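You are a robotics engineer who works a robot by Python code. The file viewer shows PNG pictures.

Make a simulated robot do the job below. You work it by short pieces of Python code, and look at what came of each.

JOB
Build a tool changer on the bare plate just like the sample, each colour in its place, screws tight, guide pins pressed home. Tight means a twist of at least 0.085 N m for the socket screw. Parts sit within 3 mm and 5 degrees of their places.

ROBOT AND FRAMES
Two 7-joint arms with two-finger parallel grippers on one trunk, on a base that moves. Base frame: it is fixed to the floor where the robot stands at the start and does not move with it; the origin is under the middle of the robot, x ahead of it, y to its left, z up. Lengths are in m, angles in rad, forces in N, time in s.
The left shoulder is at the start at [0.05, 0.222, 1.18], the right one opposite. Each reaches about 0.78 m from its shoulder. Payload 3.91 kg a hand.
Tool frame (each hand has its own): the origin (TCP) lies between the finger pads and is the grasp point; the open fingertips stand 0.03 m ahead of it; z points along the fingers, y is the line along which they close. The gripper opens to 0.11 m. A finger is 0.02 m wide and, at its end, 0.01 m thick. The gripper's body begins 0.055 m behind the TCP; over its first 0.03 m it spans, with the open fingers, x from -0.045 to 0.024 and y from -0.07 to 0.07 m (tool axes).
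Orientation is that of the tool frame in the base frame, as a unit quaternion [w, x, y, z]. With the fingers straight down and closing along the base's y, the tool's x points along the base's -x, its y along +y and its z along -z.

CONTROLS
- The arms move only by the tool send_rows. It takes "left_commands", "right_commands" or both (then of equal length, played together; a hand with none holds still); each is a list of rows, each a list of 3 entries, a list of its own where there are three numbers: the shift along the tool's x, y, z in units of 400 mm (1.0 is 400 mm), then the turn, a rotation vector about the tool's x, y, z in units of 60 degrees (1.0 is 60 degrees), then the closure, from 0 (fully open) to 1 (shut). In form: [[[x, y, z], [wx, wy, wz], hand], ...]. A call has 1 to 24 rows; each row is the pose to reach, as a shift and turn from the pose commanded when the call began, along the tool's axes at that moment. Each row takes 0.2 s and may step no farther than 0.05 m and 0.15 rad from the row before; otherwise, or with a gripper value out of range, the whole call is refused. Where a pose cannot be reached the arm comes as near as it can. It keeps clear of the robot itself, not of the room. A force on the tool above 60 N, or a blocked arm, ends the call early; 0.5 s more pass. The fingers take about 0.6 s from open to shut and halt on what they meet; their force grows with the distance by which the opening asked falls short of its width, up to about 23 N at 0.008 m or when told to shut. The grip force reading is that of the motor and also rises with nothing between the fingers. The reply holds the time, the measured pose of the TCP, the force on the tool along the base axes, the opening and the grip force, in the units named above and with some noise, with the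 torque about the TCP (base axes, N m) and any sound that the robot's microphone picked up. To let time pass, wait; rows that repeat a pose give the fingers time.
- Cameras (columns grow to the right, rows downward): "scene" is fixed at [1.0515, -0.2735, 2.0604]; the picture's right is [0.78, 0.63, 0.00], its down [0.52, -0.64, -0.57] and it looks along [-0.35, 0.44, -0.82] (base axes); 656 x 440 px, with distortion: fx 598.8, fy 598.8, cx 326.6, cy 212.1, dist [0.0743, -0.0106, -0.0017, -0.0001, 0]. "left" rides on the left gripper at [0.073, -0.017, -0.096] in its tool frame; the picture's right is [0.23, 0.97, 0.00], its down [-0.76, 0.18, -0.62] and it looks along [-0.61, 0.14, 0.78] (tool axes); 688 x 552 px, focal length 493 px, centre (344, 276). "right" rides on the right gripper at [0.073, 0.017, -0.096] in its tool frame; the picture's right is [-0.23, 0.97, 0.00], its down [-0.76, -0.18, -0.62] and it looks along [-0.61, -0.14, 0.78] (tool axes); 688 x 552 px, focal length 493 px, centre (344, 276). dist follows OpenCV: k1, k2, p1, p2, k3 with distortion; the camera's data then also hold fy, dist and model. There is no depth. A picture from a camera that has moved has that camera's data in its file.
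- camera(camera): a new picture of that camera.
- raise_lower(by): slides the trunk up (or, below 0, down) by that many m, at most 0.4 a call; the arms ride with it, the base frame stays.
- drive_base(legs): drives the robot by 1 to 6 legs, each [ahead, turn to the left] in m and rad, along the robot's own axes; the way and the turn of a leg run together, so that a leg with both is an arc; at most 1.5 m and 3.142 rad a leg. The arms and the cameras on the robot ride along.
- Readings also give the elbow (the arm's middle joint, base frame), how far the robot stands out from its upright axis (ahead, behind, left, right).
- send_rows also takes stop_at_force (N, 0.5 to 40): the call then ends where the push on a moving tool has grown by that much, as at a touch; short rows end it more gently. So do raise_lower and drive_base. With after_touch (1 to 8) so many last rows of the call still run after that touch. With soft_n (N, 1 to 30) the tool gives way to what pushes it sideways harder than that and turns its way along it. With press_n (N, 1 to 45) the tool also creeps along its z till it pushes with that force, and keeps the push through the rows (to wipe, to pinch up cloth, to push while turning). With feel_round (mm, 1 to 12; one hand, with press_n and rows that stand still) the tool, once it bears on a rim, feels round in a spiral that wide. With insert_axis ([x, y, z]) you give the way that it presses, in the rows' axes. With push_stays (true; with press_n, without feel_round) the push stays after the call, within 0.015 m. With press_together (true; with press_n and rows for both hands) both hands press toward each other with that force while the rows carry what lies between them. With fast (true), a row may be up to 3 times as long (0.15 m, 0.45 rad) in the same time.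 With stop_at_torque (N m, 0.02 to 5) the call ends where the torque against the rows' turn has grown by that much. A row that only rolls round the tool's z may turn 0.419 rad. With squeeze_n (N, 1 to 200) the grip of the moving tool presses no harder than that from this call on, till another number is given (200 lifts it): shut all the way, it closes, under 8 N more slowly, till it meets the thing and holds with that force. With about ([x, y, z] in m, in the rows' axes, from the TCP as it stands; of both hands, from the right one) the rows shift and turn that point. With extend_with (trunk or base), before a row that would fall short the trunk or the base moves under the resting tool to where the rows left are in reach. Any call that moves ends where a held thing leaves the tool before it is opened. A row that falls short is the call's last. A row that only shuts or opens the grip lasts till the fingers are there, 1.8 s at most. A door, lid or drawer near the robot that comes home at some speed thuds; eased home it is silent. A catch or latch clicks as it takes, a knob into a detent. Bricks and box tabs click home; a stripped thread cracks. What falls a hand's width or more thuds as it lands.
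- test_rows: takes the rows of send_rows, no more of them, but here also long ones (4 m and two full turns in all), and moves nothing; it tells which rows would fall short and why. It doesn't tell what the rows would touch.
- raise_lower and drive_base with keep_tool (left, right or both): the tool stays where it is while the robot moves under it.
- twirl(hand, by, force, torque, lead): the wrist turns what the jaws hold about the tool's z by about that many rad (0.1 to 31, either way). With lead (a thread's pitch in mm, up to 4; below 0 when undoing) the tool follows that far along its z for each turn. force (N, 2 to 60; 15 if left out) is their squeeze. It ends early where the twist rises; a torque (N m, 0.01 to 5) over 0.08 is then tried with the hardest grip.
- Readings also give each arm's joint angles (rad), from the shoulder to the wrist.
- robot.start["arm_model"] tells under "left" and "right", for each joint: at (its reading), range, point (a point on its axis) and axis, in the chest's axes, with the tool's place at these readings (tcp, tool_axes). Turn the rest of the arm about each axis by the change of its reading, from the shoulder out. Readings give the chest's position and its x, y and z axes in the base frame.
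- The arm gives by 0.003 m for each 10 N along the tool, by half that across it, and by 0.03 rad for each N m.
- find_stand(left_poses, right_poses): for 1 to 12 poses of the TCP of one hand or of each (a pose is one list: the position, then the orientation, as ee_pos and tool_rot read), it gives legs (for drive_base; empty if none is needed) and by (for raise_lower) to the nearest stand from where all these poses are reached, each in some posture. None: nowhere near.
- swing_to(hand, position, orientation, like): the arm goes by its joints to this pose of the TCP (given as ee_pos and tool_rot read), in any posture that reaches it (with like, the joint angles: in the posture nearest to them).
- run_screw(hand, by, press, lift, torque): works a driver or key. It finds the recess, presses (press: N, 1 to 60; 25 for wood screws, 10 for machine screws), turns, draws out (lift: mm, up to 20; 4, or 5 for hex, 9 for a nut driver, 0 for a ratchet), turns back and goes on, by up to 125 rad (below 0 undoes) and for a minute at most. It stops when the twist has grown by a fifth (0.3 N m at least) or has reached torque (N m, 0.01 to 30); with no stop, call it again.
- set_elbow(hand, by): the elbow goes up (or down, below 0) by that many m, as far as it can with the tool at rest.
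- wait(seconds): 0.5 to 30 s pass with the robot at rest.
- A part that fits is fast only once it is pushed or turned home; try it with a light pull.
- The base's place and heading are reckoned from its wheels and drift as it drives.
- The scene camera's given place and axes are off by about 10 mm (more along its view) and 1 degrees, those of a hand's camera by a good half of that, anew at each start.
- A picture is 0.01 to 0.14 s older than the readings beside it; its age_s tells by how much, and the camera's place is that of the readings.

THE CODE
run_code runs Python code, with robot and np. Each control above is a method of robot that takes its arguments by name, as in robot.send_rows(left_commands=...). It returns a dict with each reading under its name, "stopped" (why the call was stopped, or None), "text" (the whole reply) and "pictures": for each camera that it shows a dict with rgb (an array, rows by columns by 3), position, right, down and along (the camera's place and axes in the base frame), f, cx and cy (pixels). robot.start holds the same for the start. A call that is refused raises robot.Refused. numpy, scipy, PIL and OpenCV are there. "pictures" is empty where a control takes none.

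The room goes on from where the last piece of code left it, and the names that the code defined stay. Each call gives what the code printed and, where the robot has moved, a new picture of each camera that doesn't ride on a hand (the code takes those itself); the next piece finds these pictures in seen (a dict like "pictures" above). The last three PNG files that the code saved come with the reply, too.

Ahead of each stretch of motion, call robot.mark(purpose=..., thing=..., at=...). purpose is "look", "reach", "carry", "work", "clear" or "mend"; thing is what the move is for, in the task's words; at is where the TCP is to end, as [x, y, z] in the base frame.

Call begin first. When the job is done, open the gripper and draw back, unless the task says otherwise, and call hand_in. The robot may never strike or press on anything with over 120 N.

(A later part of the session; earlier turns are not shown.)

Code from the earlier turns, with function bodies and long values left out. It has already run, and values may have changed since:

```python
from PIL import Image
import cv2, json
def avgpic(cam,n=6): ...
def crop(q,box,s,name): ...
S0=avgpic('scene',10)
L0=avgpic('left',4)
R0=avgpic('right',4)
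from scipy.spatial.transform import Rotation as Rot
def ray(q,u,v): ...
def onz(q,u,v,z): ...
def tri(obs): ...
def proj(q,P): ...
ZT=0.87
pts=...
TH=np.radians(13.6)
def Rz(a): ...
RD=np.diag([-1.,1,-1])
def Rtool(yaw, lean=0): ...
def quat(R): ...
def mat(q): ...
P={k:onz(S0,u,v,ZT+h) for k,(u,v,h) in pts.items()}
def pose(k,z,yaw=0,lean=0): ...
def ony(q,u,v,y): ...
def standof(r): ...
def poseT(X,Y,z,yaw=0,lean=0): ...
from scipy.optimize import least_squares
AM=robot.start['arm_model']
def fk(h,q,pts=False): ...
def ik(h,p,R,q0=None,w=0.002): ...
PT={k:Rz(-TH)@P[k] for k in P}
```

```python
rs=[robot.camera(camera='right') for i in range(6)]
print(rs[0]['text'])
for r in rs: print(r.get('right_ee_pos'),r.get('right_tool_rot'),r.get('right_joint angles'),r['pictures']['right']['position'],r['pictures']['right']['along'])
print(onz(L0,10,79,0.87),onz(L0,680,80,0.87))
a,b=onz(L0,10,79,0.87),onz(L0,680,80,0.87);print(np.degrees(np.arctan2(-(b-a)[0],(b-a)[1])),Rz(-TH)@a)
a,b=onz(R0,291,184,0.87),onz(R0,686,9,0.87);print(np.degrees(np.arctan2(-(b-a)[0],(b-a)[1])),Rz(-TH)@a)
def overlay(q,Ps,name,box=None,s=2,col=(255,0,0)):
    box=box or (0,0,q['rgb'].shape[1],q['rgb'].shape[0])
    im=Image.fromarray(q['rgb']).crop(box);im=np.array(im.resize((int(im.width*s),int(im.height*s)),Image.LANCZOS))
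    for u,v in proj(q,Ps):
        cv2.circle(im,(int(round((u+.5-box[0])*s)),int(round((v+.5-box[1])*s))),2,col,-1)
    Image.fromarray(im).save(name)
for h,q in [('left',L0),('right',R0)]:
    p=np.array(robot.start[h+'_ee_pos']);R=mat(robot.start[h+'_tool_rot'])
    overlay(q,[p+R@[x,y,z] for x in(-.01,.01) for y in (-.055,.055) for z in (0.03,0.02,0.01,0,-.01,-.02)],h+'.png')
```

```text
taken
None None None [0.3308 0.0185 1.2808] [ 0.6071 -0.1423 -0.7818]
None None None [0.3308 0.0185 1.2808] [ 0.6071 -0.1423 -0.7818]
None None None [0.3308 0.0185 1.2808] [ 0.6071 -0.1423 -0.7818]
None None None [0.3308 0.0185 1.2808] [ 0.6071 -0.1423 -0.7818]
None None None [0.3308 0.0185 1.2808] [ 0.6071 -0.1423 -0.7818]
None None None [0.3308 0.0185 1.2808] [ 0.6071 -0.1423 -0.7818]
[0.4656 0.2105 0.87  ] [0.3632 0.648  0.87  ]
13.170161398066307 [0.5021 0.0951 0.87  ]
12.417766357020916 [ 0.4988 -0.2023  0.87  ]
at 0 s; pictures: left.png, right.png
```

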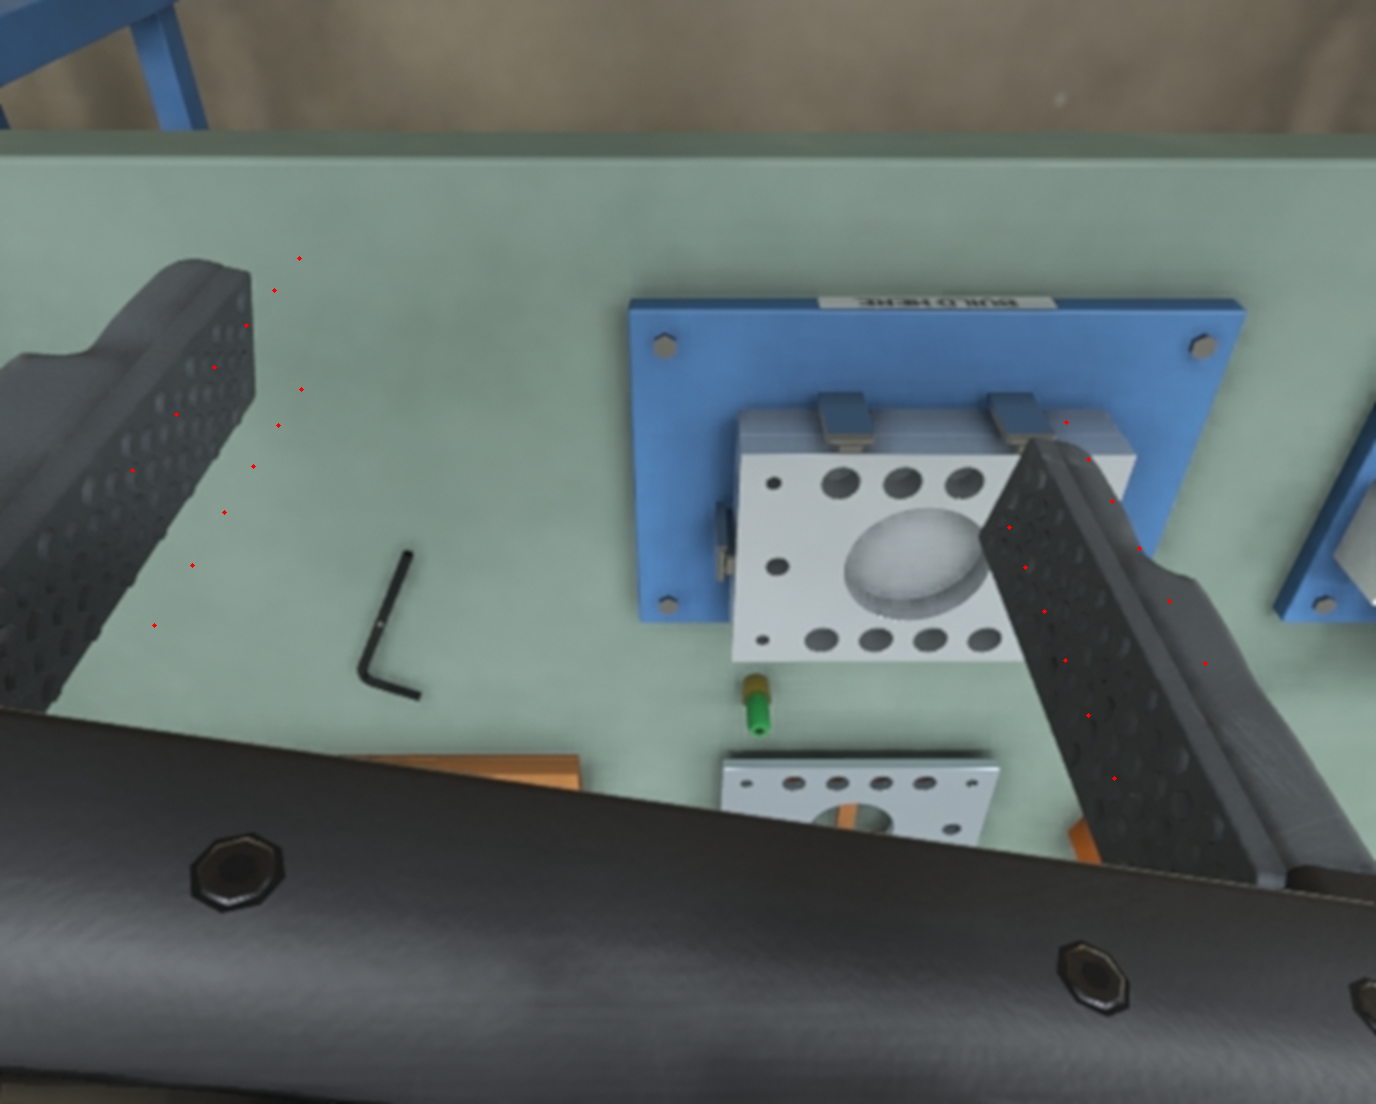

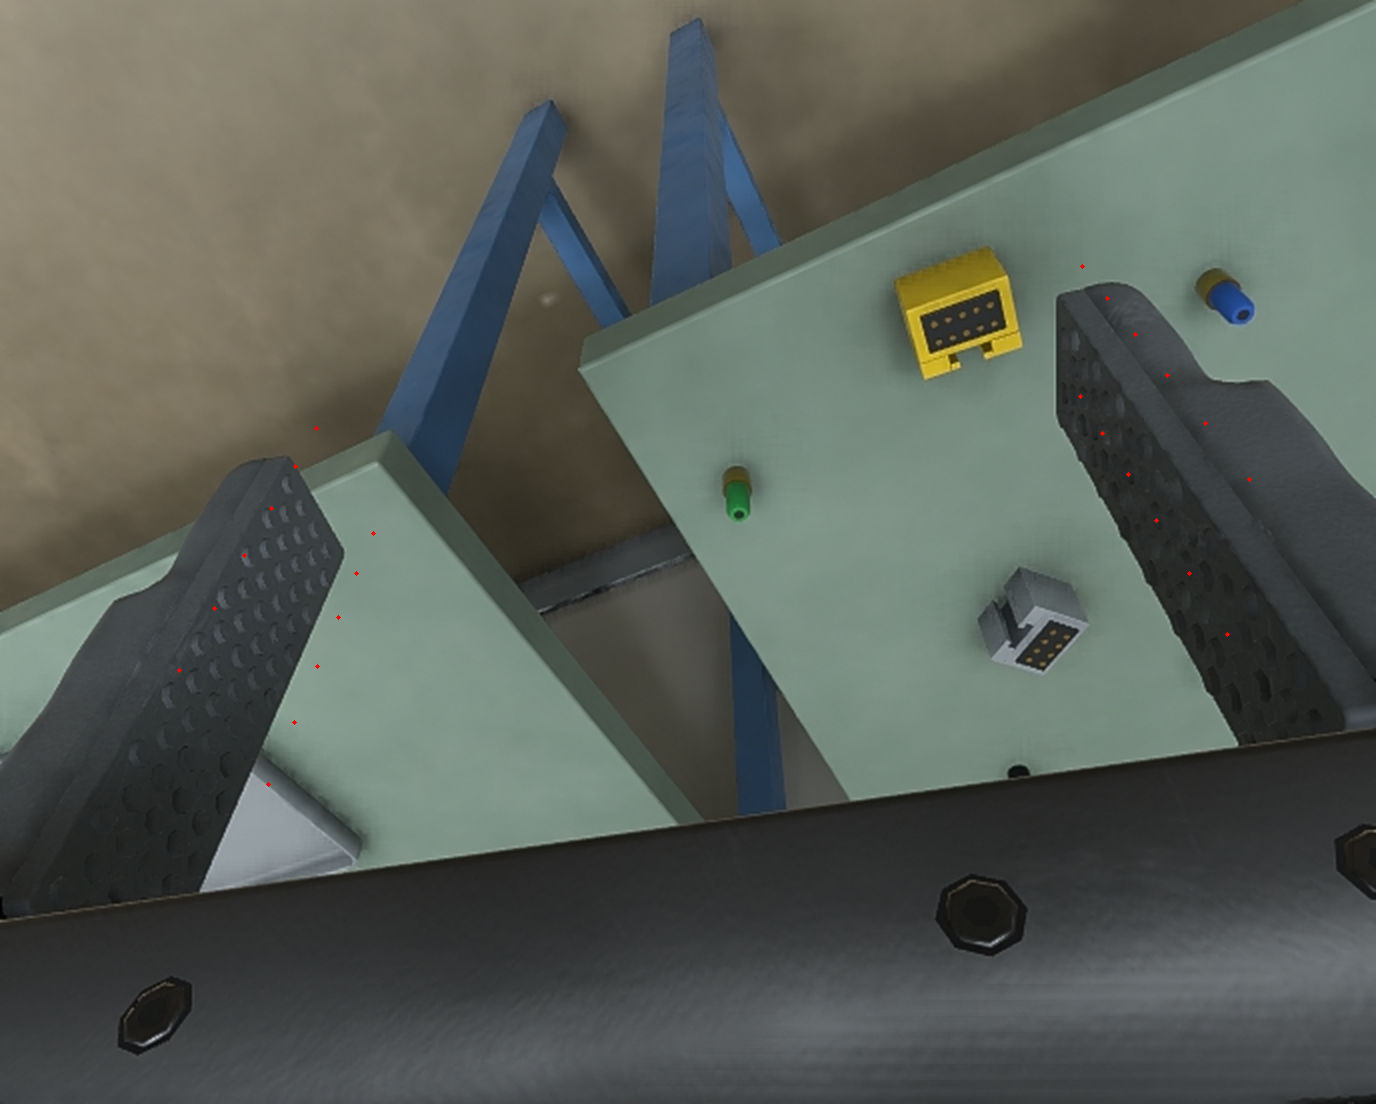

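```python
from PIL import ImageDraw
def zoom(q,box,s,gain=1,grid=10,pts=None):
    a=np.clip(q['rgb'].astype(float)*gain,0,255).astype(np.uint8)
    box=tuple(int(b) for b in box)
    im=Image.fromarray(a).crop(box);im=im.resize((int(im.width*s),int(im.height*s)),Image.BICUBIC)
    d=ImageDraw.Draw(im)
    if grid:
        for u in range(-(-box[0]//grid)*grid,box[2],grid):
            x=(u+.5-box[0])*s;d.line([(x,0),(x,6)],fill=(255,255,0));d.text((x+2,6),str(u),fill=(255,255,0))
            for v in range(-(-box[1]//grid)*grid,box[3],grid):
                y=(v+.5-box[1])*s;d.point([(x,y),(x+1,y),(x,y+1),(x-1,y),(x,y-1)],fill=(255,255,0))
        for v in range(-(-box[1]//grid)*grid,box[3],grid):
            y=(v+.5-box[1])*s;d.line([(0,y),(6,y)],fill=(255,255,0));d.text((8,y-5),str(v),fill=(255,255,0))
    if pts is not None:
        for u,v in pts:
            x=(u+.5-box[0])*s;y=(v+.5-box[1])*s;d.ellipse([x-1,y-1,x+1,y+1],fill=(255,0,0))
    return im
def sheet(ims,name,cols=2):
    w=max(i.width for i in ims);h=max(i.height for i in ims);rows=-(-len(ims)//cols)
    S=Image.new('RGB',(w*cols,h*rows))
    for k,i in enumerate(ims):S.paste(i,((k%cols)*w,(k//cols)*h))
    S.save(name)
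sheet([zoom(L0,(80,120,170,210),7,1.3),zoom(L0,(470,200,560,290),7,1.3),zoom(R0,(110,210,200,300),7,1.3),zoom(R0,(500,130,590,220),7,1.3)],'a.png')
```

```text
at 0 s; pictures: a.png
```

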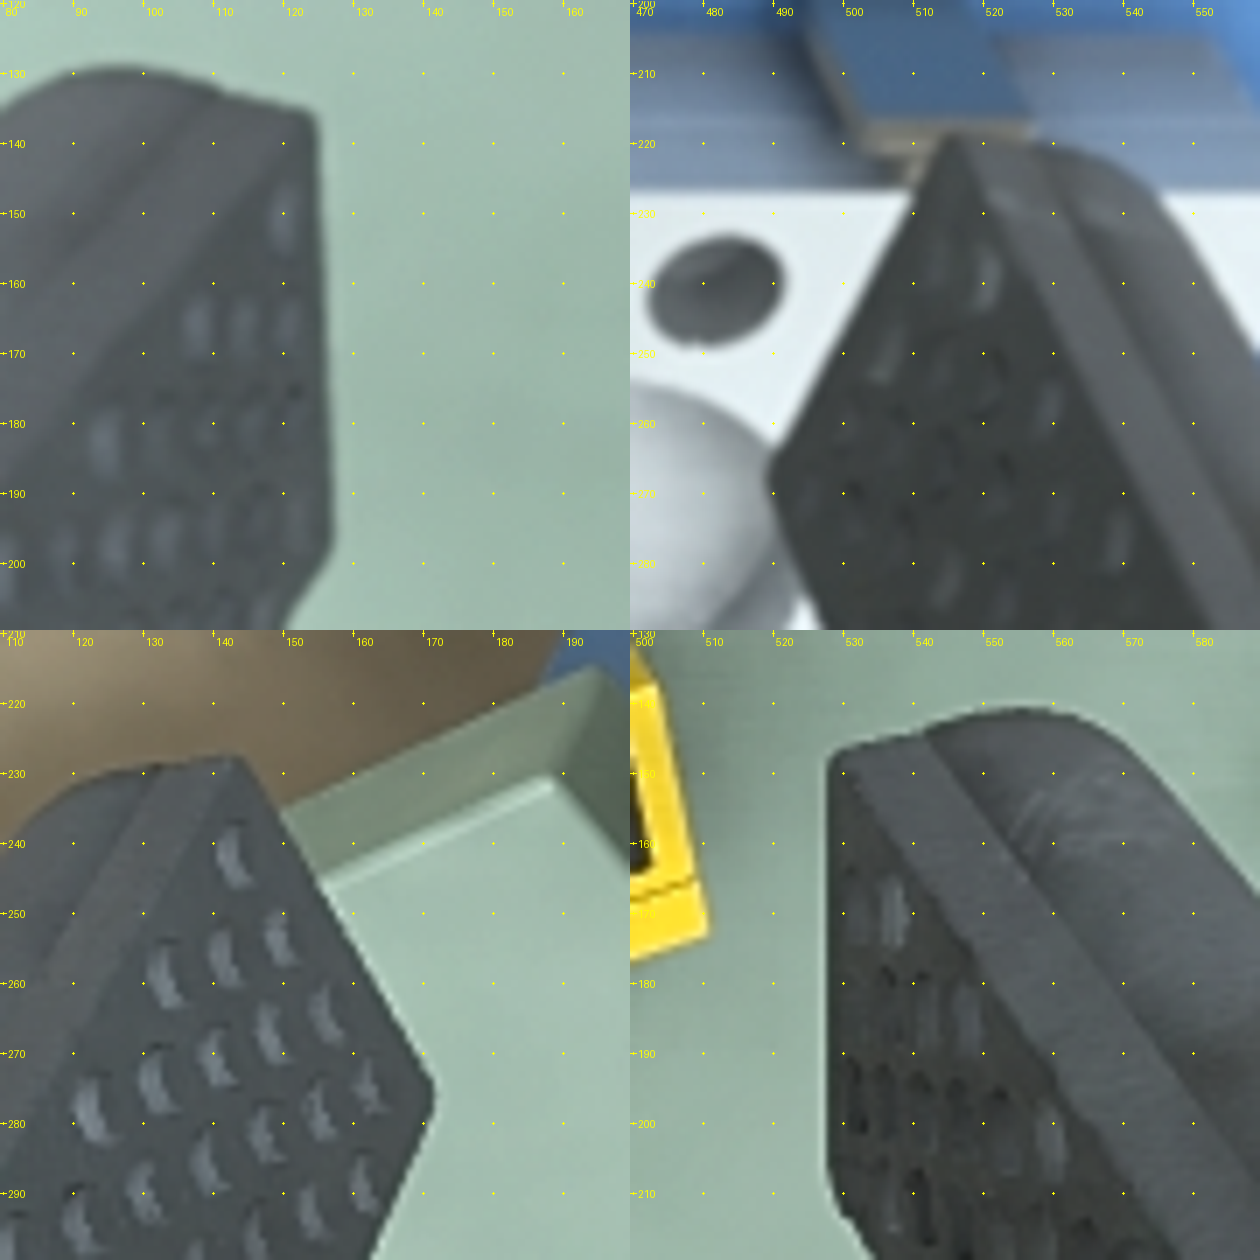

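```python
def camR(q):
    M=np.stack([q['right'],q['down'],q['along']],1);U,_,V=np.linalg.svd(M);return U@V
NOM={}
for h,q in [('left',L0),('right',R0)]:
    p=np.array(robot.start[h+'_ee_pos']);R=mat(robot.start[h+'_tool_rot'])
    print(h,R.T@(q['position']-p),(R.T@camR(q)).T)
for h,s in [('left',-1),('right',1)]:
    al=np.array([-0.6078,-0.1423*s,0.7812]);al/=np.linalg.norm(al);r=np.cross(al,[0,0,1.]);r/=np.linalg.norm(r);d=np.cross(al,r)
    NOM[h]=(np.array([0.073,0.017*s,-0.096]),np.stack([r,d,al],1));print(NOM[h][1].T)
def pj(c,Rc,P):
    X=(np.atleast_2d(P)-c)@Rc;return np.stack([343.5+493.1*X[:,0]/X[:,2],275.5+493.1*X[:,1]/X[:,2]],1)
FO={'left':np.array([(124.7,135.3),(127.3,197.8),(515,218.3),(488.5,268),(118.5,436),(546.5,488.5)]),'right':np.array([(143.8,227.3),(172.2,276.5),(527.8,146.8),(527.6,210),(77,507),(490.5,457)])}
def he(h,x): return NOM[h][0]+x[:3],Rot.from_rotvec(x[3:6]).as_matrix()@NOM[h][1]
def fing(g): 
    w,zt,sx,sy,sz=g
    return np.array([(w,-.055,zt),(-w,-.055,zt),(w,.055,zt),(-w,.055,zt),(sx,-sy,sz),(sx,sy,sz)])
def f(x):
    r=[]
    for i,h in enumerate(['left','right']):
        y=x[6*i:6*i+6];r+=[(pj(*he(h,y),fing(x[12:]))-FO[h]).ravel()/0.7,y[:3]/.005,y[3:]/.008]
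    return np.concatenate(r+[[(x[13]-.03)/.0005]])
s=least_squares(f,np.r_[np.zeros(12),.01,.03,.024,.03,-.06],x_scale=.001);print(s.x,f(s.x).round(1))
print(np.sqrt(np.diag(np.linalg.inv(s.jac.T@s.jac))))
HEX={'left':s.x[:6],'right':s.x[6:12]};FG=s.x[12:]
```

```text
left [ 0.0711 -0.0165 -0.0959] [[ 0.2272  0.9738  0.0002]
 [-0.761   0.1777 -0.624 ]
 [-0.6077  0.1416  0.7814]]
right [ 0.0718  0.0163 -0.0957] [[-0.2271  0.9739  0.0014]
 [-0.7627 -0.177  -0.622 ]
 [-0.6055 -0.1423  0.783 ]]
[[ 0.228   0.9737 -0.    ]
 [-0.7607  0.1781 -0.6243]
 [-0.6078  0.1423  0.7812]]
[[-0.228   0.9737  0.    ]
 [-0.7607 -0.1781 -0.6243]
 [-0.6078 -0.1423  0.7812]]
[-0.0002  0.0044  0.003  -0.0065 -0.0001 -0.0046  0.0005  0.0035  0.0038  0.0021  0.0014 -0.0014  0.0096  0.0299  0.0226  0.0249 -0.0627] [ 0.3 -0.3  0.1  0.6  0.1 -0.7 -0.4  0.2 -0.  -0.2  0.   0.3 -0.   0.9  0.6 -0.8 -0.  -0.6 -0.3 -0.2 -0.1  0.3  0.1  1.1  0.3 -1.2  0.1  0.  -0.1
 -0.1  0.1  0.7  0.8  0.3  0.2 -0.2 -0.1]
[0.0007 0.0004 0.0006 0.002  0.0054 0.0021 0.0007 0.0006 0.0007 0.0029 0.0054 0.0028 0.0001 0.0005 0.001  0.0005 0.0008]
at 0 s; pictures: none, as the robot has not moved
```

```python
def mkcam(h,p,R,rgb):
    c,Rc=he(h,HEX[h]);M=R@Rc
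    return dict(rgb=rgb,position=p+R@c,right=M[:,0],down=M[:,1],along=M[:,2],f=493.1,cx=343.5,cy=275.5,hand=h,p=p,R=R)
L0c=mkcam('left',np.array(AM['left']['tcp'])+[0,0,1.18],np.array(AM['left']['tool_axes']).T,L0['rgb'])
R0c=mkcam('right',np.array(AM['right']['tcp'])+[0,0,1.18],np.array(AM['right']['tool_axes']).T,R0['rgb'])
def blob(q,u,v,r,dark=True):
    g=q['rgb'].astype(float).mean(2)
    for it in range(3):
        yy,xx=np.mgrid[:g.shape[0],:g.shape[1]];m=(xx-u)**2+(yy-v)**2<=r*r
        a=g[m] if dark else -g[m];hi=np.percentile(a,85);lo=np.percentile(a,3)
        w=np.clip((hi-a)/(hi-lo)-.15,0,.6);u=(xx[m]*w).sum()/w.sum();v=(yy[m]*w).sum()/w.sum()
    return u,v
cor=[]
for s,l,rs,rl in [((369.3,161.8),(389,283),3.5,9),((353.2,157.3),(387,241.5),3,7),((384.4,168.6),(381,320),3,6),((357.4,150),(420.5,241.5),4,13),((361.2,143.2),(451.5,241.5),4,13),((365,136.6),(482,241.5),4,13),((388.4,161.2),(410.7,320),4,12),((392,154.2),(438,320),4,12),((395.6,147.5),(465,320),4,12),((399.2,140.8),(492,320),4,12),((438.7,186.8),(397,391.5),4,8),((441.8,179.6),(418.7,391.5),4,8),((445.1,172.6),(440.7,391.5),4,8),((448.3,165.7),(462.3,391.5),4,8)]:
    cor.append((blob(S0,*s,rs),L0c,blob(L0,*l,rl)))
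cor+=[((330.5,171),L0c,(332.2,173)),((363.6,115),L0c,(600.7,173.3)),((379.9,189.6),L0c,(333.7,302.3)),((351.3,226.7),L0c,(204.3,275)),((388.2,245.2),L0c,(210,347.7)),((411.9,181.6),L0c,(379.3,365)),((243.4,337.7),R0c,(369,256.7)),((295.1,247.5),R0c,(621.3,156.8)),((252.2,276.8),R0c,(481,160.3)),((335,320.3),R0c,(523.3,322.7)),((199.5,345.5),R0c,(290.5,184.5)),((164,398.5),R0c,(188,231))]
def scam(x):
    M=Rot.from_rotvec(x[3:6]).as_matrix()@camR(S0);q=dict(S0);q.update(position=S0['position']+x[:3],right=M[:,0],down=M[:,1],along=M[:,2]);return q
X0=np.array([tri([(S0,*a),(q,*b)])[0] for a,q,b in cor])
def f(x):
    X=x[6:].reshape(-1,3);Sc=scam(x)
    r=[x[:3]/.012,x[3:6]/.015]
    for (a,q,b),p in zip(cor,X): r+=[(proj(Sc,p)[0]-a)/.4,(proj(q,p)[0]-b)/1.0]
    r.append((X[1:10,2]-X[0,2])/.0003)
    return np.concatenate(r)
s=least_squares(f,np.r_[np.zeros(6),X0.ravel()],x_scale=.001);print(s.x[:6],np.abs(s.fun).max());X=s.x[6:].reshape(-1,3);Sc=scam(s.x)
d=X[9]-X[6];print(np.degrees(np.arctan2(-d[0],d[1])))
a,b=onz(L0c,10,79,0.865),onz(L0c,680,80,0.865);print(np.degrees(np.arctan2(-(b-a)[0],(b-a)[1])))
TH=np.radians(13.2)
print(X@Rz(TH))
```

```text
[ 0.0023 -0.0031  0.0048 -0.0161 -0.0091  0.0007] 1.0726031198958295
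13.189981662084595
13.311259448871361
[[ 0.6573  0.3673  0.895 ]
 [ 0.6154  0.3632  0.895 ]
 [ 0.699   0.3634  0.895 ]
 [ 0.6153  0.3892  0.895 ]
 [ 0.6153  0.4132  0.895 ]
 [ 0.6153  0.4371  0.895 ]
 [ 0.6991  0.3893  0.895 ]
 [ 0.699   0.4132  0.895 ]
 [ 0.6989  0.4371  0.895 ]
 [ 0.6991  0.4611  0.895 ]
 [ 0.8349  0.3897  0.8664]
 [ 0.8347  0.4135  0.8666]
 [ 0.8349  0.4377  0.8666]
 [ 0.8346  0.4615  0.8666]
 [ 0.5729  0.3214  0.865 ]
 [ 0.5727  0.5275  0.866 ]
 [ 0.7069  0.3218  0.8637]
 [ 0.6847  0.2016  0.8502]
 [ 0.7834  0.1913  0.8502]
 [ 0.7725  0.3658  0.8824]
 [ 0.6003 -0.1608  0.8799]
 [ 0.5985  0.0784  0.88  ]
 [ 0.5475 -0.0306  0.8817]
 [ 0.7565 -0.0449  0.8823]
 [ 0.5126 -0.2041  0.8406]
 [ 0.5101 -0.3283  0.8436]]
at 0 s; pictures: none, as the robot has not moved
```

```python
ZT=0.85
def W(X,Y,z): return Rz(TH)@np.array([X,Y,z])
def T(p): return Rz(-TH)@np.array(p)
def ortho(q,c,half,s=8,ang=None,grid=10,gain=1,raw=False):
    # top view, +X' up, +Y' left; c world centre; half in mm; s px/mm
    ang=TH if ang is None else ang
    hx,hy=(half,half) if np.isscalar(half) else half
    n,m=int(2*hx*s)+1,int(2*hy*s)+1
    ii,jj=np.mgrid[:n,:m]
    Pw=np.stack([(hx-ii/s)*1e-3,(hy-jj/s)*1e-3,0*ii],-1).reshape(-1,3)@Rz(ang).T+c
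    uv=proj(q,Pw).reshape(n,m,2).astype(np.float32)
    a=cv2.remap(q['rgb'],uv[...,0],uv[...,1],cv2.INTER_CUBIC)
    if raw: return a
    im=Image.fromarray(np.clip(a*float(gain),0,255).astype(np.uint8));d=ImageDraw.Draw(im)
    for X in range(-(int(hx)//grid)*grid,int(hx)+1,grid):
        y=(hx-X)*s;d.text((2,y-5),str(X),fill=(255,0,255))
        for Y in range(-(int(hy)//grid)*grid,int(hy)+1,grid):
            x=(hy-Y)*s;d.line([(x-2,y),(x+2,y)],fill=(255,0,255));d.line([(x,y-2),(x,y+2)],fill=(255,0,255))
    for Y in range(-(int(hy)//grid)*grid,int(hy)+1,grid): d.text(((hy-Y)*s-6,2),str(Y),fill=(255,0,255))
    return im
sheet([ortho(L0c,W(.657,.425,.895),(75,90),4),ortho(Sc,W(.657,.425,.895),(75,90),4),ortho(L0c,W(.877,.4255,.8666),(75,90),4),ortho(Sc,W(.877,.4255,.8666),(75,90),4)],'a.png')
for k,(u,v,h) in pts.items():
    P[k]=onz(Sc,u-.5,v-.5,ZT+h);print(k,T(P[k]))
sheet([ortho(Sc,P[k],40,6) for k in ['yellow','grey','white','orange','ring']]+[ortho(R0c,W(.5475,-.0306,.8817),40,6)],'b.png',3)
```

```text
green1 [ 0.5988 -0.161   0.855 ]
yellow [ 0.5466 -0.0289  0.88  ]
blue1 [0.5969 0.0782 0.855 ]
grey [ 0.7534 -0.0459  0.88  ]
black1 [ 0.9034 -0.0905  0.855 ]
blue2 [ 0.9722 -0.0539  0.855 ]
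ring [1.02   0.0309 0.86  ]
white [0.9954 0.1634 0.88  ]
red [0.9089 0.2853 0.855 ]
green2 [0.774  0.3662 0.855 ]
cover [0.8766 0.4251 0.868 ]
orange [0.8916 0.5929 0.88  ]
black2 [0.7827 0.6242 0.855 ]
blue3 [0.8798 0.7703 0.855 ]
body [0.6579 0.4236 0.898 ]
sample [0.6586 0.7245 0.92  ]
scr1 [0.8472 0.2512 0.87  ]
scr4 [0.8473 0.1431 0.87  ]
pin1 [0.8484 0.1026 0.87  ]
pin2 [0.8479 0.0608 0.87  ]
keyend [0.6853 0.2009 0.85  ]
keybend [0.766  0.1633 0.85  ]
keytip [0.7824 0.1905 0.85  ]
corner [ 0.5164 -0.2061  0.85  ]
farcorner [1.159  1.0933 0.85  ]
edge [0.5094 1.0476 0.85  ]
bench2corner [ 0.5112 -0.3299  0.85  ]
card top r [0.7234 0.6386 1.01  ]
card top l [0.7211 0.7734 1.01  ]
card bot r [0.7185 0.6697 0.86  ]
at 0 s; pictures: a.png, b.png
```

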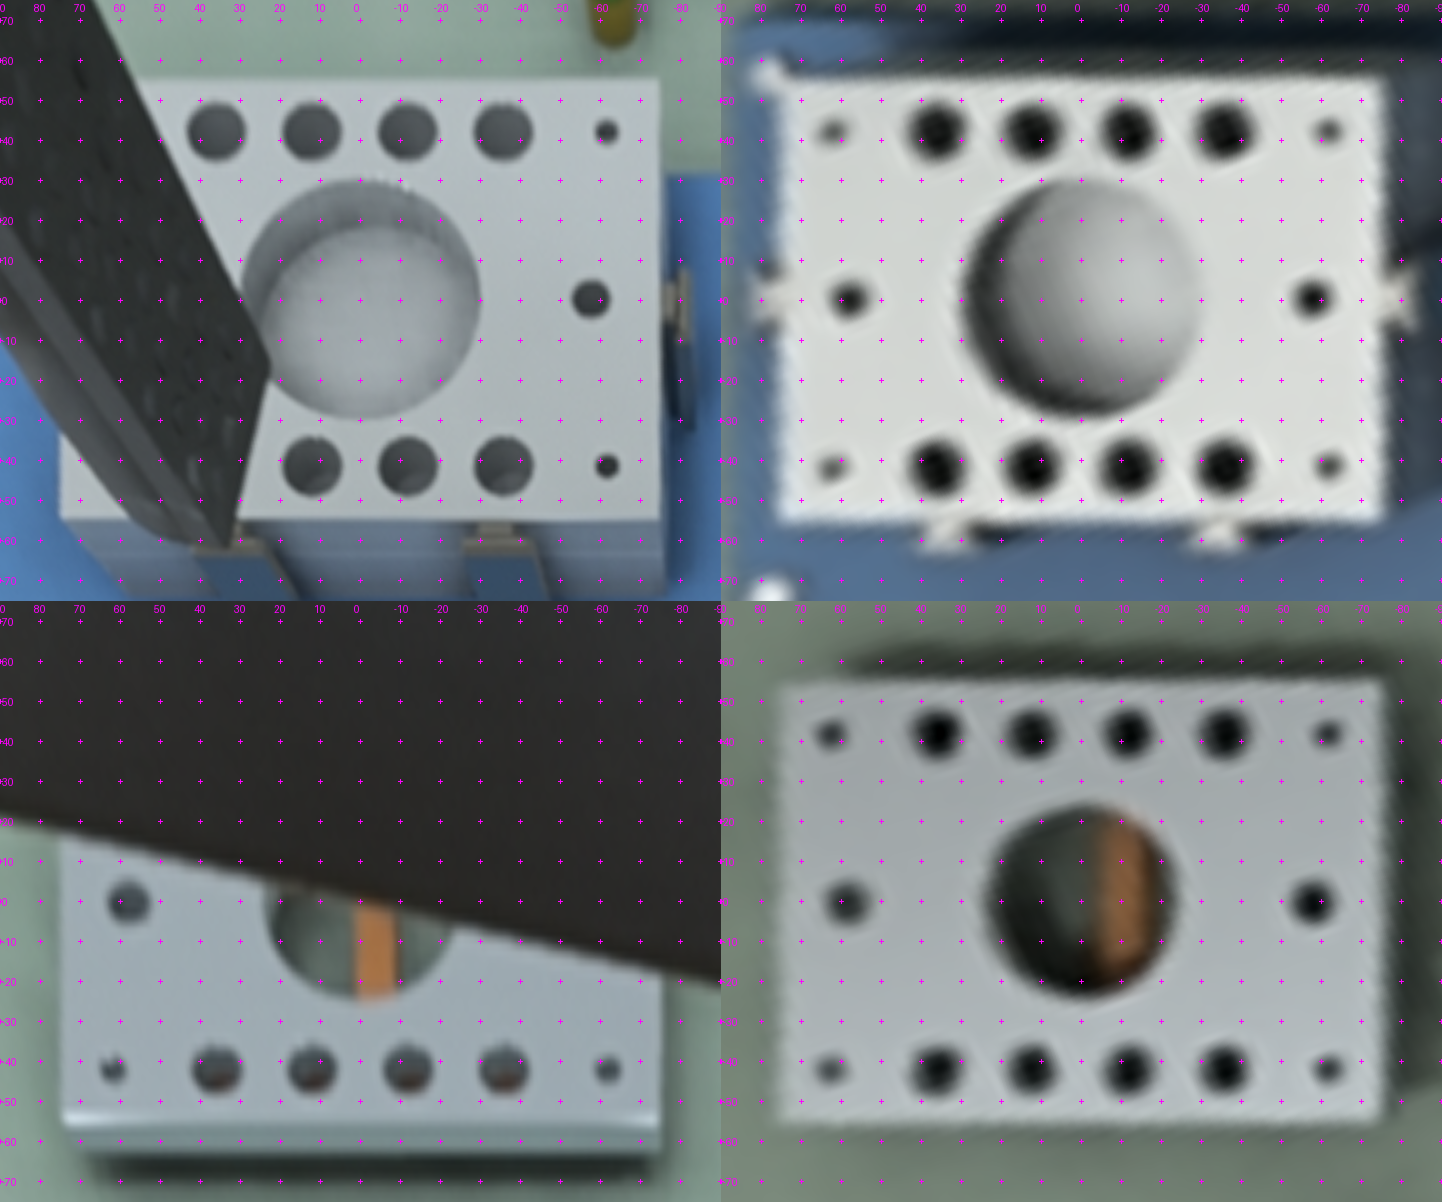

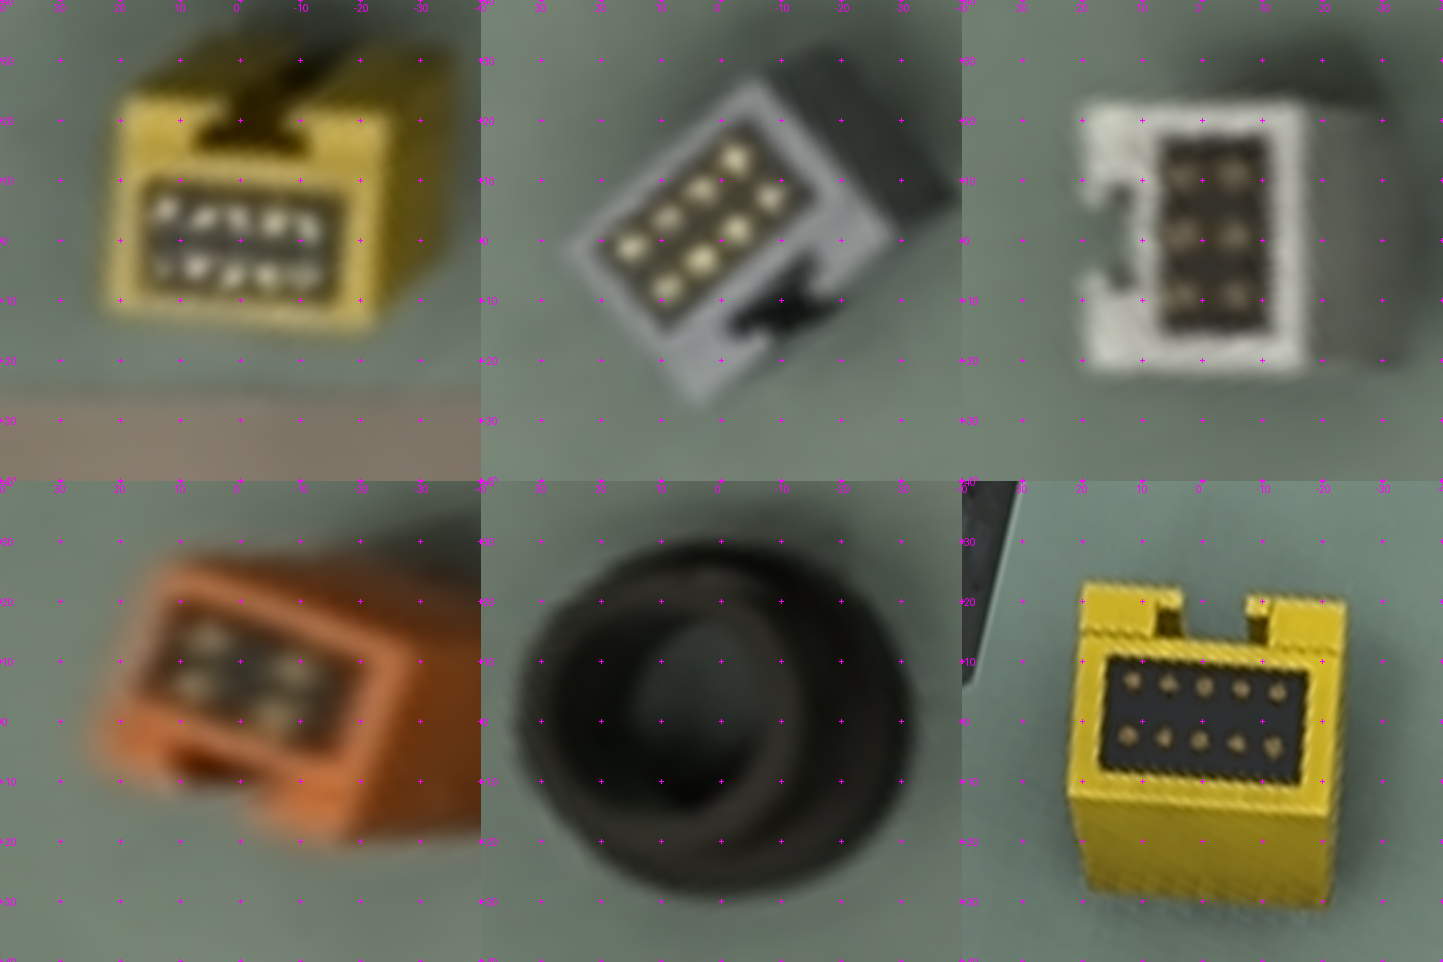

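```python
def endof(legs):
    x=y=h=0
    for a,t in legs:
        if abs(t)<1e-6: x+=a*np.cos(h);y+=a*np.sin(h)
        else: x+=a/t*(np.sin(h+t)-np.sin(h));y-=a/t*(np.cos(h+t)-np.cos(h))
        h+=t
    return np.array([x,y,h])
g=W(0.26,0.31,0)
mk=lambda v:[[0.05,float(v[0])],[float(v[1]),0.0],[0.05,float(TH-v[0])]]
s=least_squares(lambda v:endof(mk(v))[:2]-g[:2],[1.1,.3]);legs=mk(s.x);print(legs)
robot.mark(purpose='reach',thing='blue port and bare plate',at=[float(v) for v in W(0.663,0.312,1.185)])
r=robot.drive_base(legs=legs);print(r['text']);LAST=r
L1=avgpic('left',3);R1=avgpic('right',3);S1=avgpic('scene',6)
crop(L1,(0,0,688,552),2,'left.png');crop(R1,(0,0,688,552),2,'right.png')
```

```text
[[0.05, 1.2270114888446633], [0.3210160165012077, 0.0], [0.05, -0.9966280275814118]]
time: 7.8
left_ee_pos: [0.4574, 0.8609, 1.1148]
left_tool_rot: [-0.001, -0.118, 0.993, 0.0]
left_ft_force: [-0.1, -0.2, 0.2]
left_wrist_torque: [0.01, 0.04, -0.03]
left_finger_gap: 0.11
left_gripper_force: 0.1
left_joint angles: [-0.33, 1.967, 0.445, 1.73, 1.953, -1.595, 0.316]
left_elbow: [0.1681, 0.8635, 1.2906]
right_ee_pos: [0.572, 0.454, 1.1847]
right_tool_rot: [0.0, -0.118, 0.993, 0.0]
right_ft_force: [0.2, -0.3, 0.1]
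right_wrist_torque: [-0.03, 0.0, 0.0]
right_finger_gap: 0.1098
right_gripper_force: 0.1
right_joint angles: [1.972, 0.206, -1.433, 1.468, -1.19, 1.817, -1.805]
right_elbow: [0.5517, 0.1758, 1.2977]
trunk travel left (down, up): [-0.422, 0.061]
robot x, y, heading: [0.1819, 0.3572, 0.233]
stands out: [0.448, 0.293, 0.561, 0.324]
chest position: [0.1797, 0.3612, 1.1785]
chest axes: [[0.9725, 0.2328, 0.0001], [-0.2328, 0.9725, -0.0001], [-0.0001, 0.0001, 1.0]]
at 8 s; pictures: scene, left.png, right.png
```

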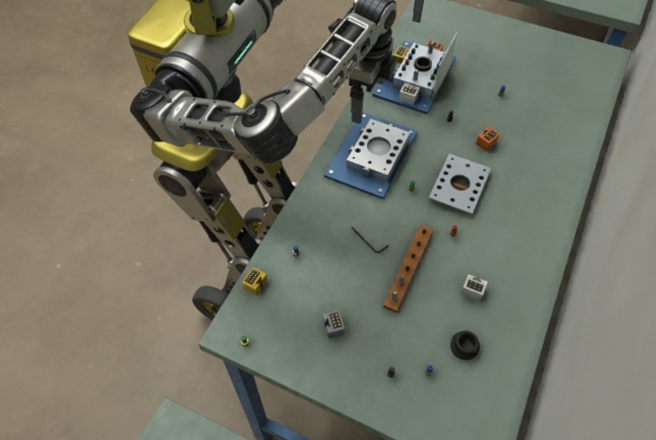

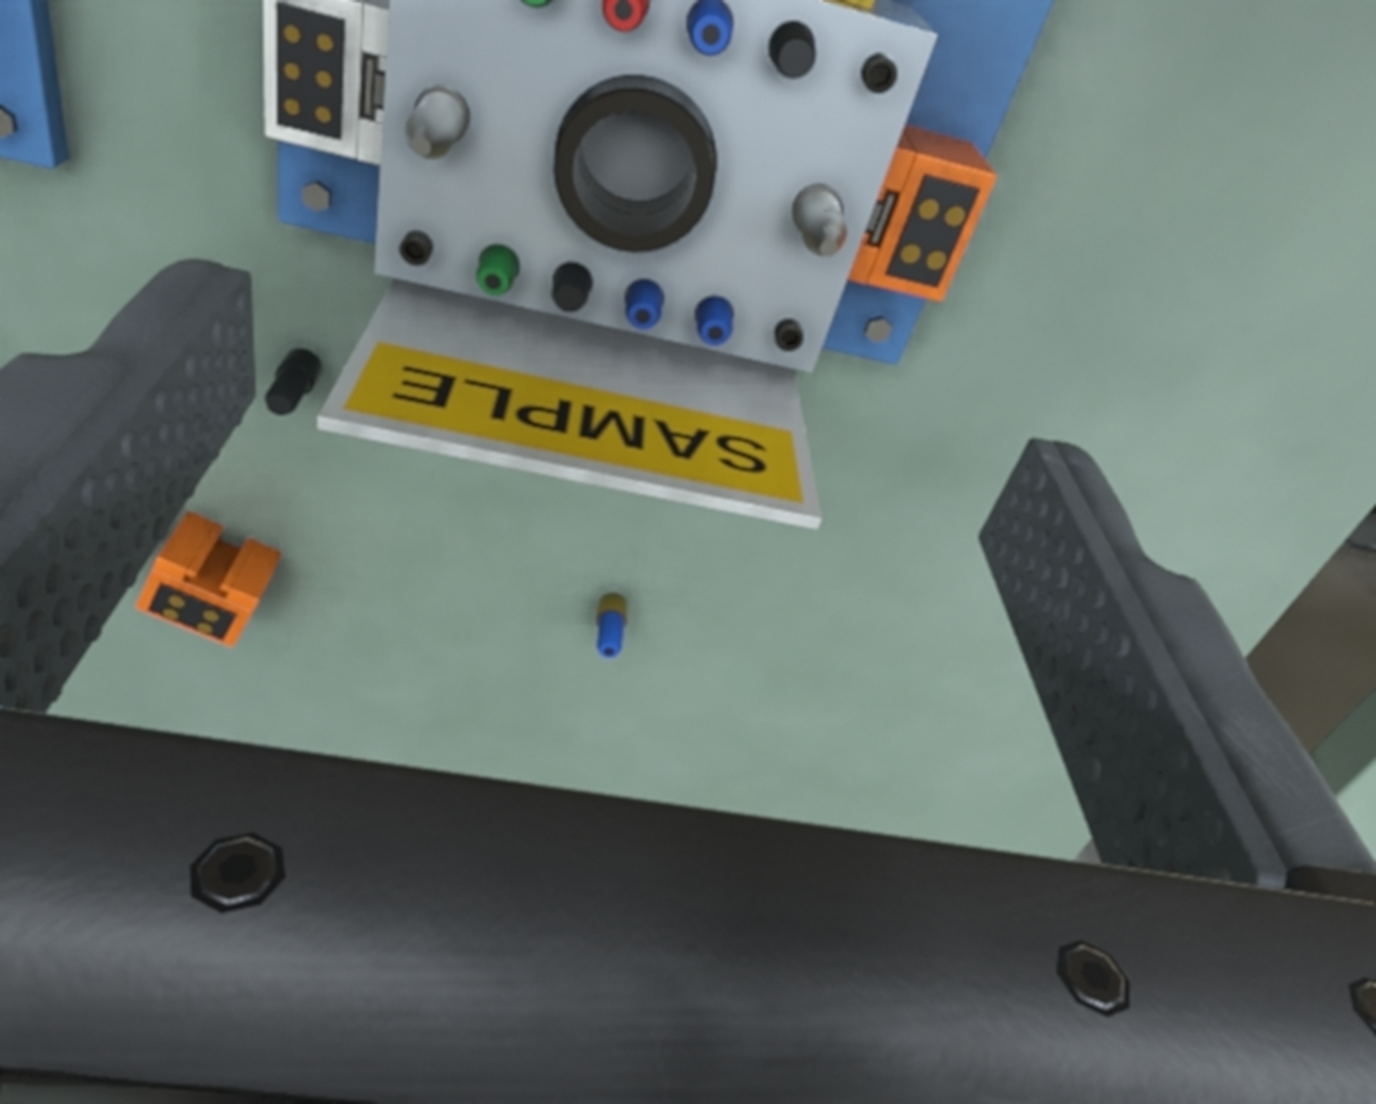

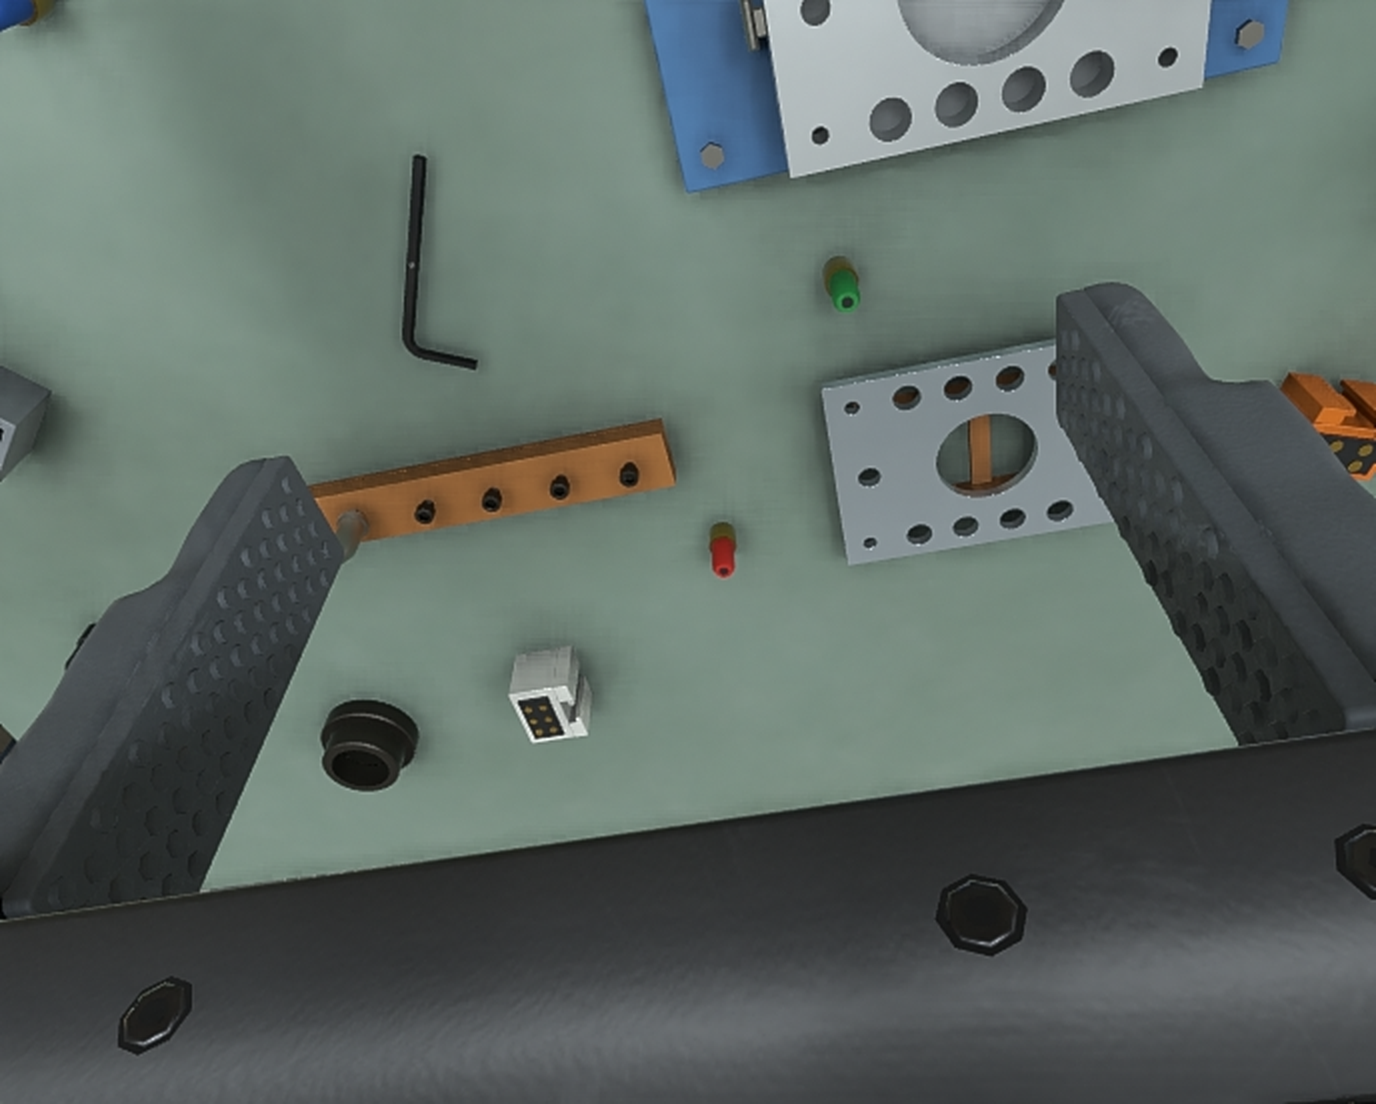

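```python
from scipy.ndimage import map_coordinates, gaussian_filter1d
# job frame J: origin under plate centre, axes along the plate.  STAND[k]=(x,y,th): J origin in odometry frame
o=W(.6571,.4251,0);STAND={0:np.array([o[0],o[1],TH]),1:np.array([o[0],o[1],TH])};CUR=1;ZB=0.895
def toJ(p,R,k=None):
    s=STAND[CUR if k is None else k];M=Rz(-s[2]);return M@(np.array(p)-[s[0],s[1],0]),M@R
def toW(p,R=np.eye(3),k=None):
    s=STAND[CUR if k is None else k];M=Rz(s[2]);return M@np.array(p)+[s[0],s[1],0],M@R
def sceneJ(rgb):
    q=dict(Sc);p,M=toJ(Sc['position'],camR(Sc),0);q.update(rgb=rgb,position=p,right=M[:,0],down=M[:,1],along=M[:,2]);return q
SJ=sceneJ(S0['rgb'])
def meanR(Rs,w=None): return Rot.from_matrix(np.array(Rs)).mean(w).as_matrix()
def poses_from(r,h,q=None):
    out=[(np.array(r[h+'_ee_pos']),mat(r[h+'_tool_rot']))]
    if q is not None:
        R=camR(q)@NOM[h][1].T;out.append((q['position']-R@NOM[h][0],R))
    p,R=fk(h,r[h+'_joint angles']);C=np.array(r['chest axes']).T
    out.append((C@p+r['chest position'],C@R));return out
for h,q in [('left',L1),('right',R1)]:
    for p,R in poses_from(LAST,h,q): print(h,p,Rot.from_matrix(R@RD).as_rotvec())
SHOTS=[]
def addshot(h,q,r,k):
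    ps=poses_from(r,h,q)[:2]
    s=dict(h=h,rgb=q['rgb'],p=np.mean([a for a,b in ps],0),R=meanR([b for a,b in ps]),k=k,obs={},r={a:b for a,b in r.items() if a!='pictures'},i=len(SHOTS));SHOTS.append(s);return s
def cam(s): return mkcam(s['h'],*toJ(s['p'],s['R'],s['k']),s['rgb'])
sL0=addshot('left',L0,robot.start,0);sR0=addshot('right',R0,robot.start,0);sL1=addshot('left',L1,LAST,1);sR1=addshot('right',R1,LAST,1)
def orth(q,c,half,s=8,**k):
    if 'obs' in q:q=cam(q)
    k.setdefault('ang',0.);return ortho(q,np.array(c,float),half,s,**k)
sheet([orth(sR1,[0.1,0,ZB],(120,90),4),orth(sL1,[0,0.3,ZB+.008],(80,120),4)],'a.png')
sheet([zoom(L1,(180,20,280,160),7),zoom(R1,(150,200,350,290),5,1.3),zoom(R1,(150,310,310,400),6,1.5),zoom(S1,(130,60,310,330),3.5)],'b.png')
```

```text
left [0.4574 0.8609 1.1148] [0.     0.002  0.2366]
left [0.4576 0.8595 1.1156] [-0.0004  0.0022  0.2357]
left [0.4571 0.8614 1.1133] [ 0.0008 -0.0002  0.2354]
right [0.572  0.454  1.1847] [0.     0.     0.2366]
right [0.5735 0.4552 1.1836] [-0.0004  0.0011  0.2348]
right [0.5711 0.457  1.1838] [0.0001 0.0013 0.2358]
at 8 s; pictures: a.png, b.png
```

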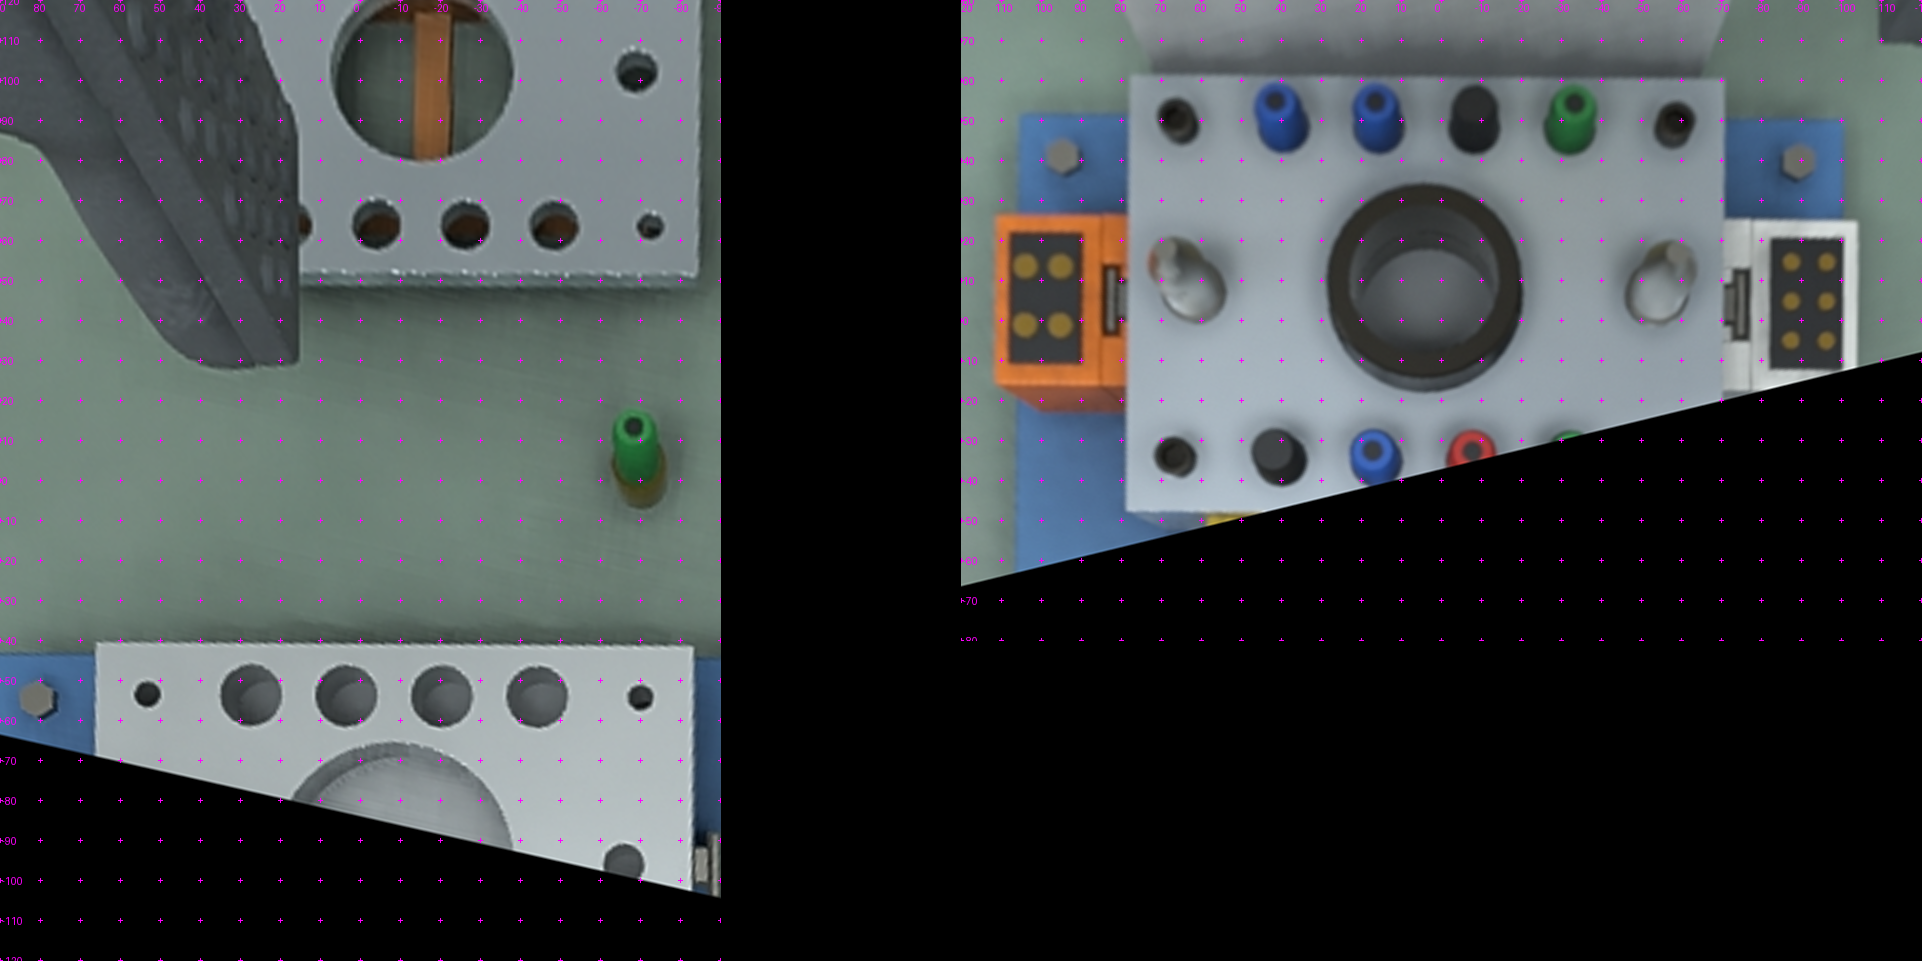

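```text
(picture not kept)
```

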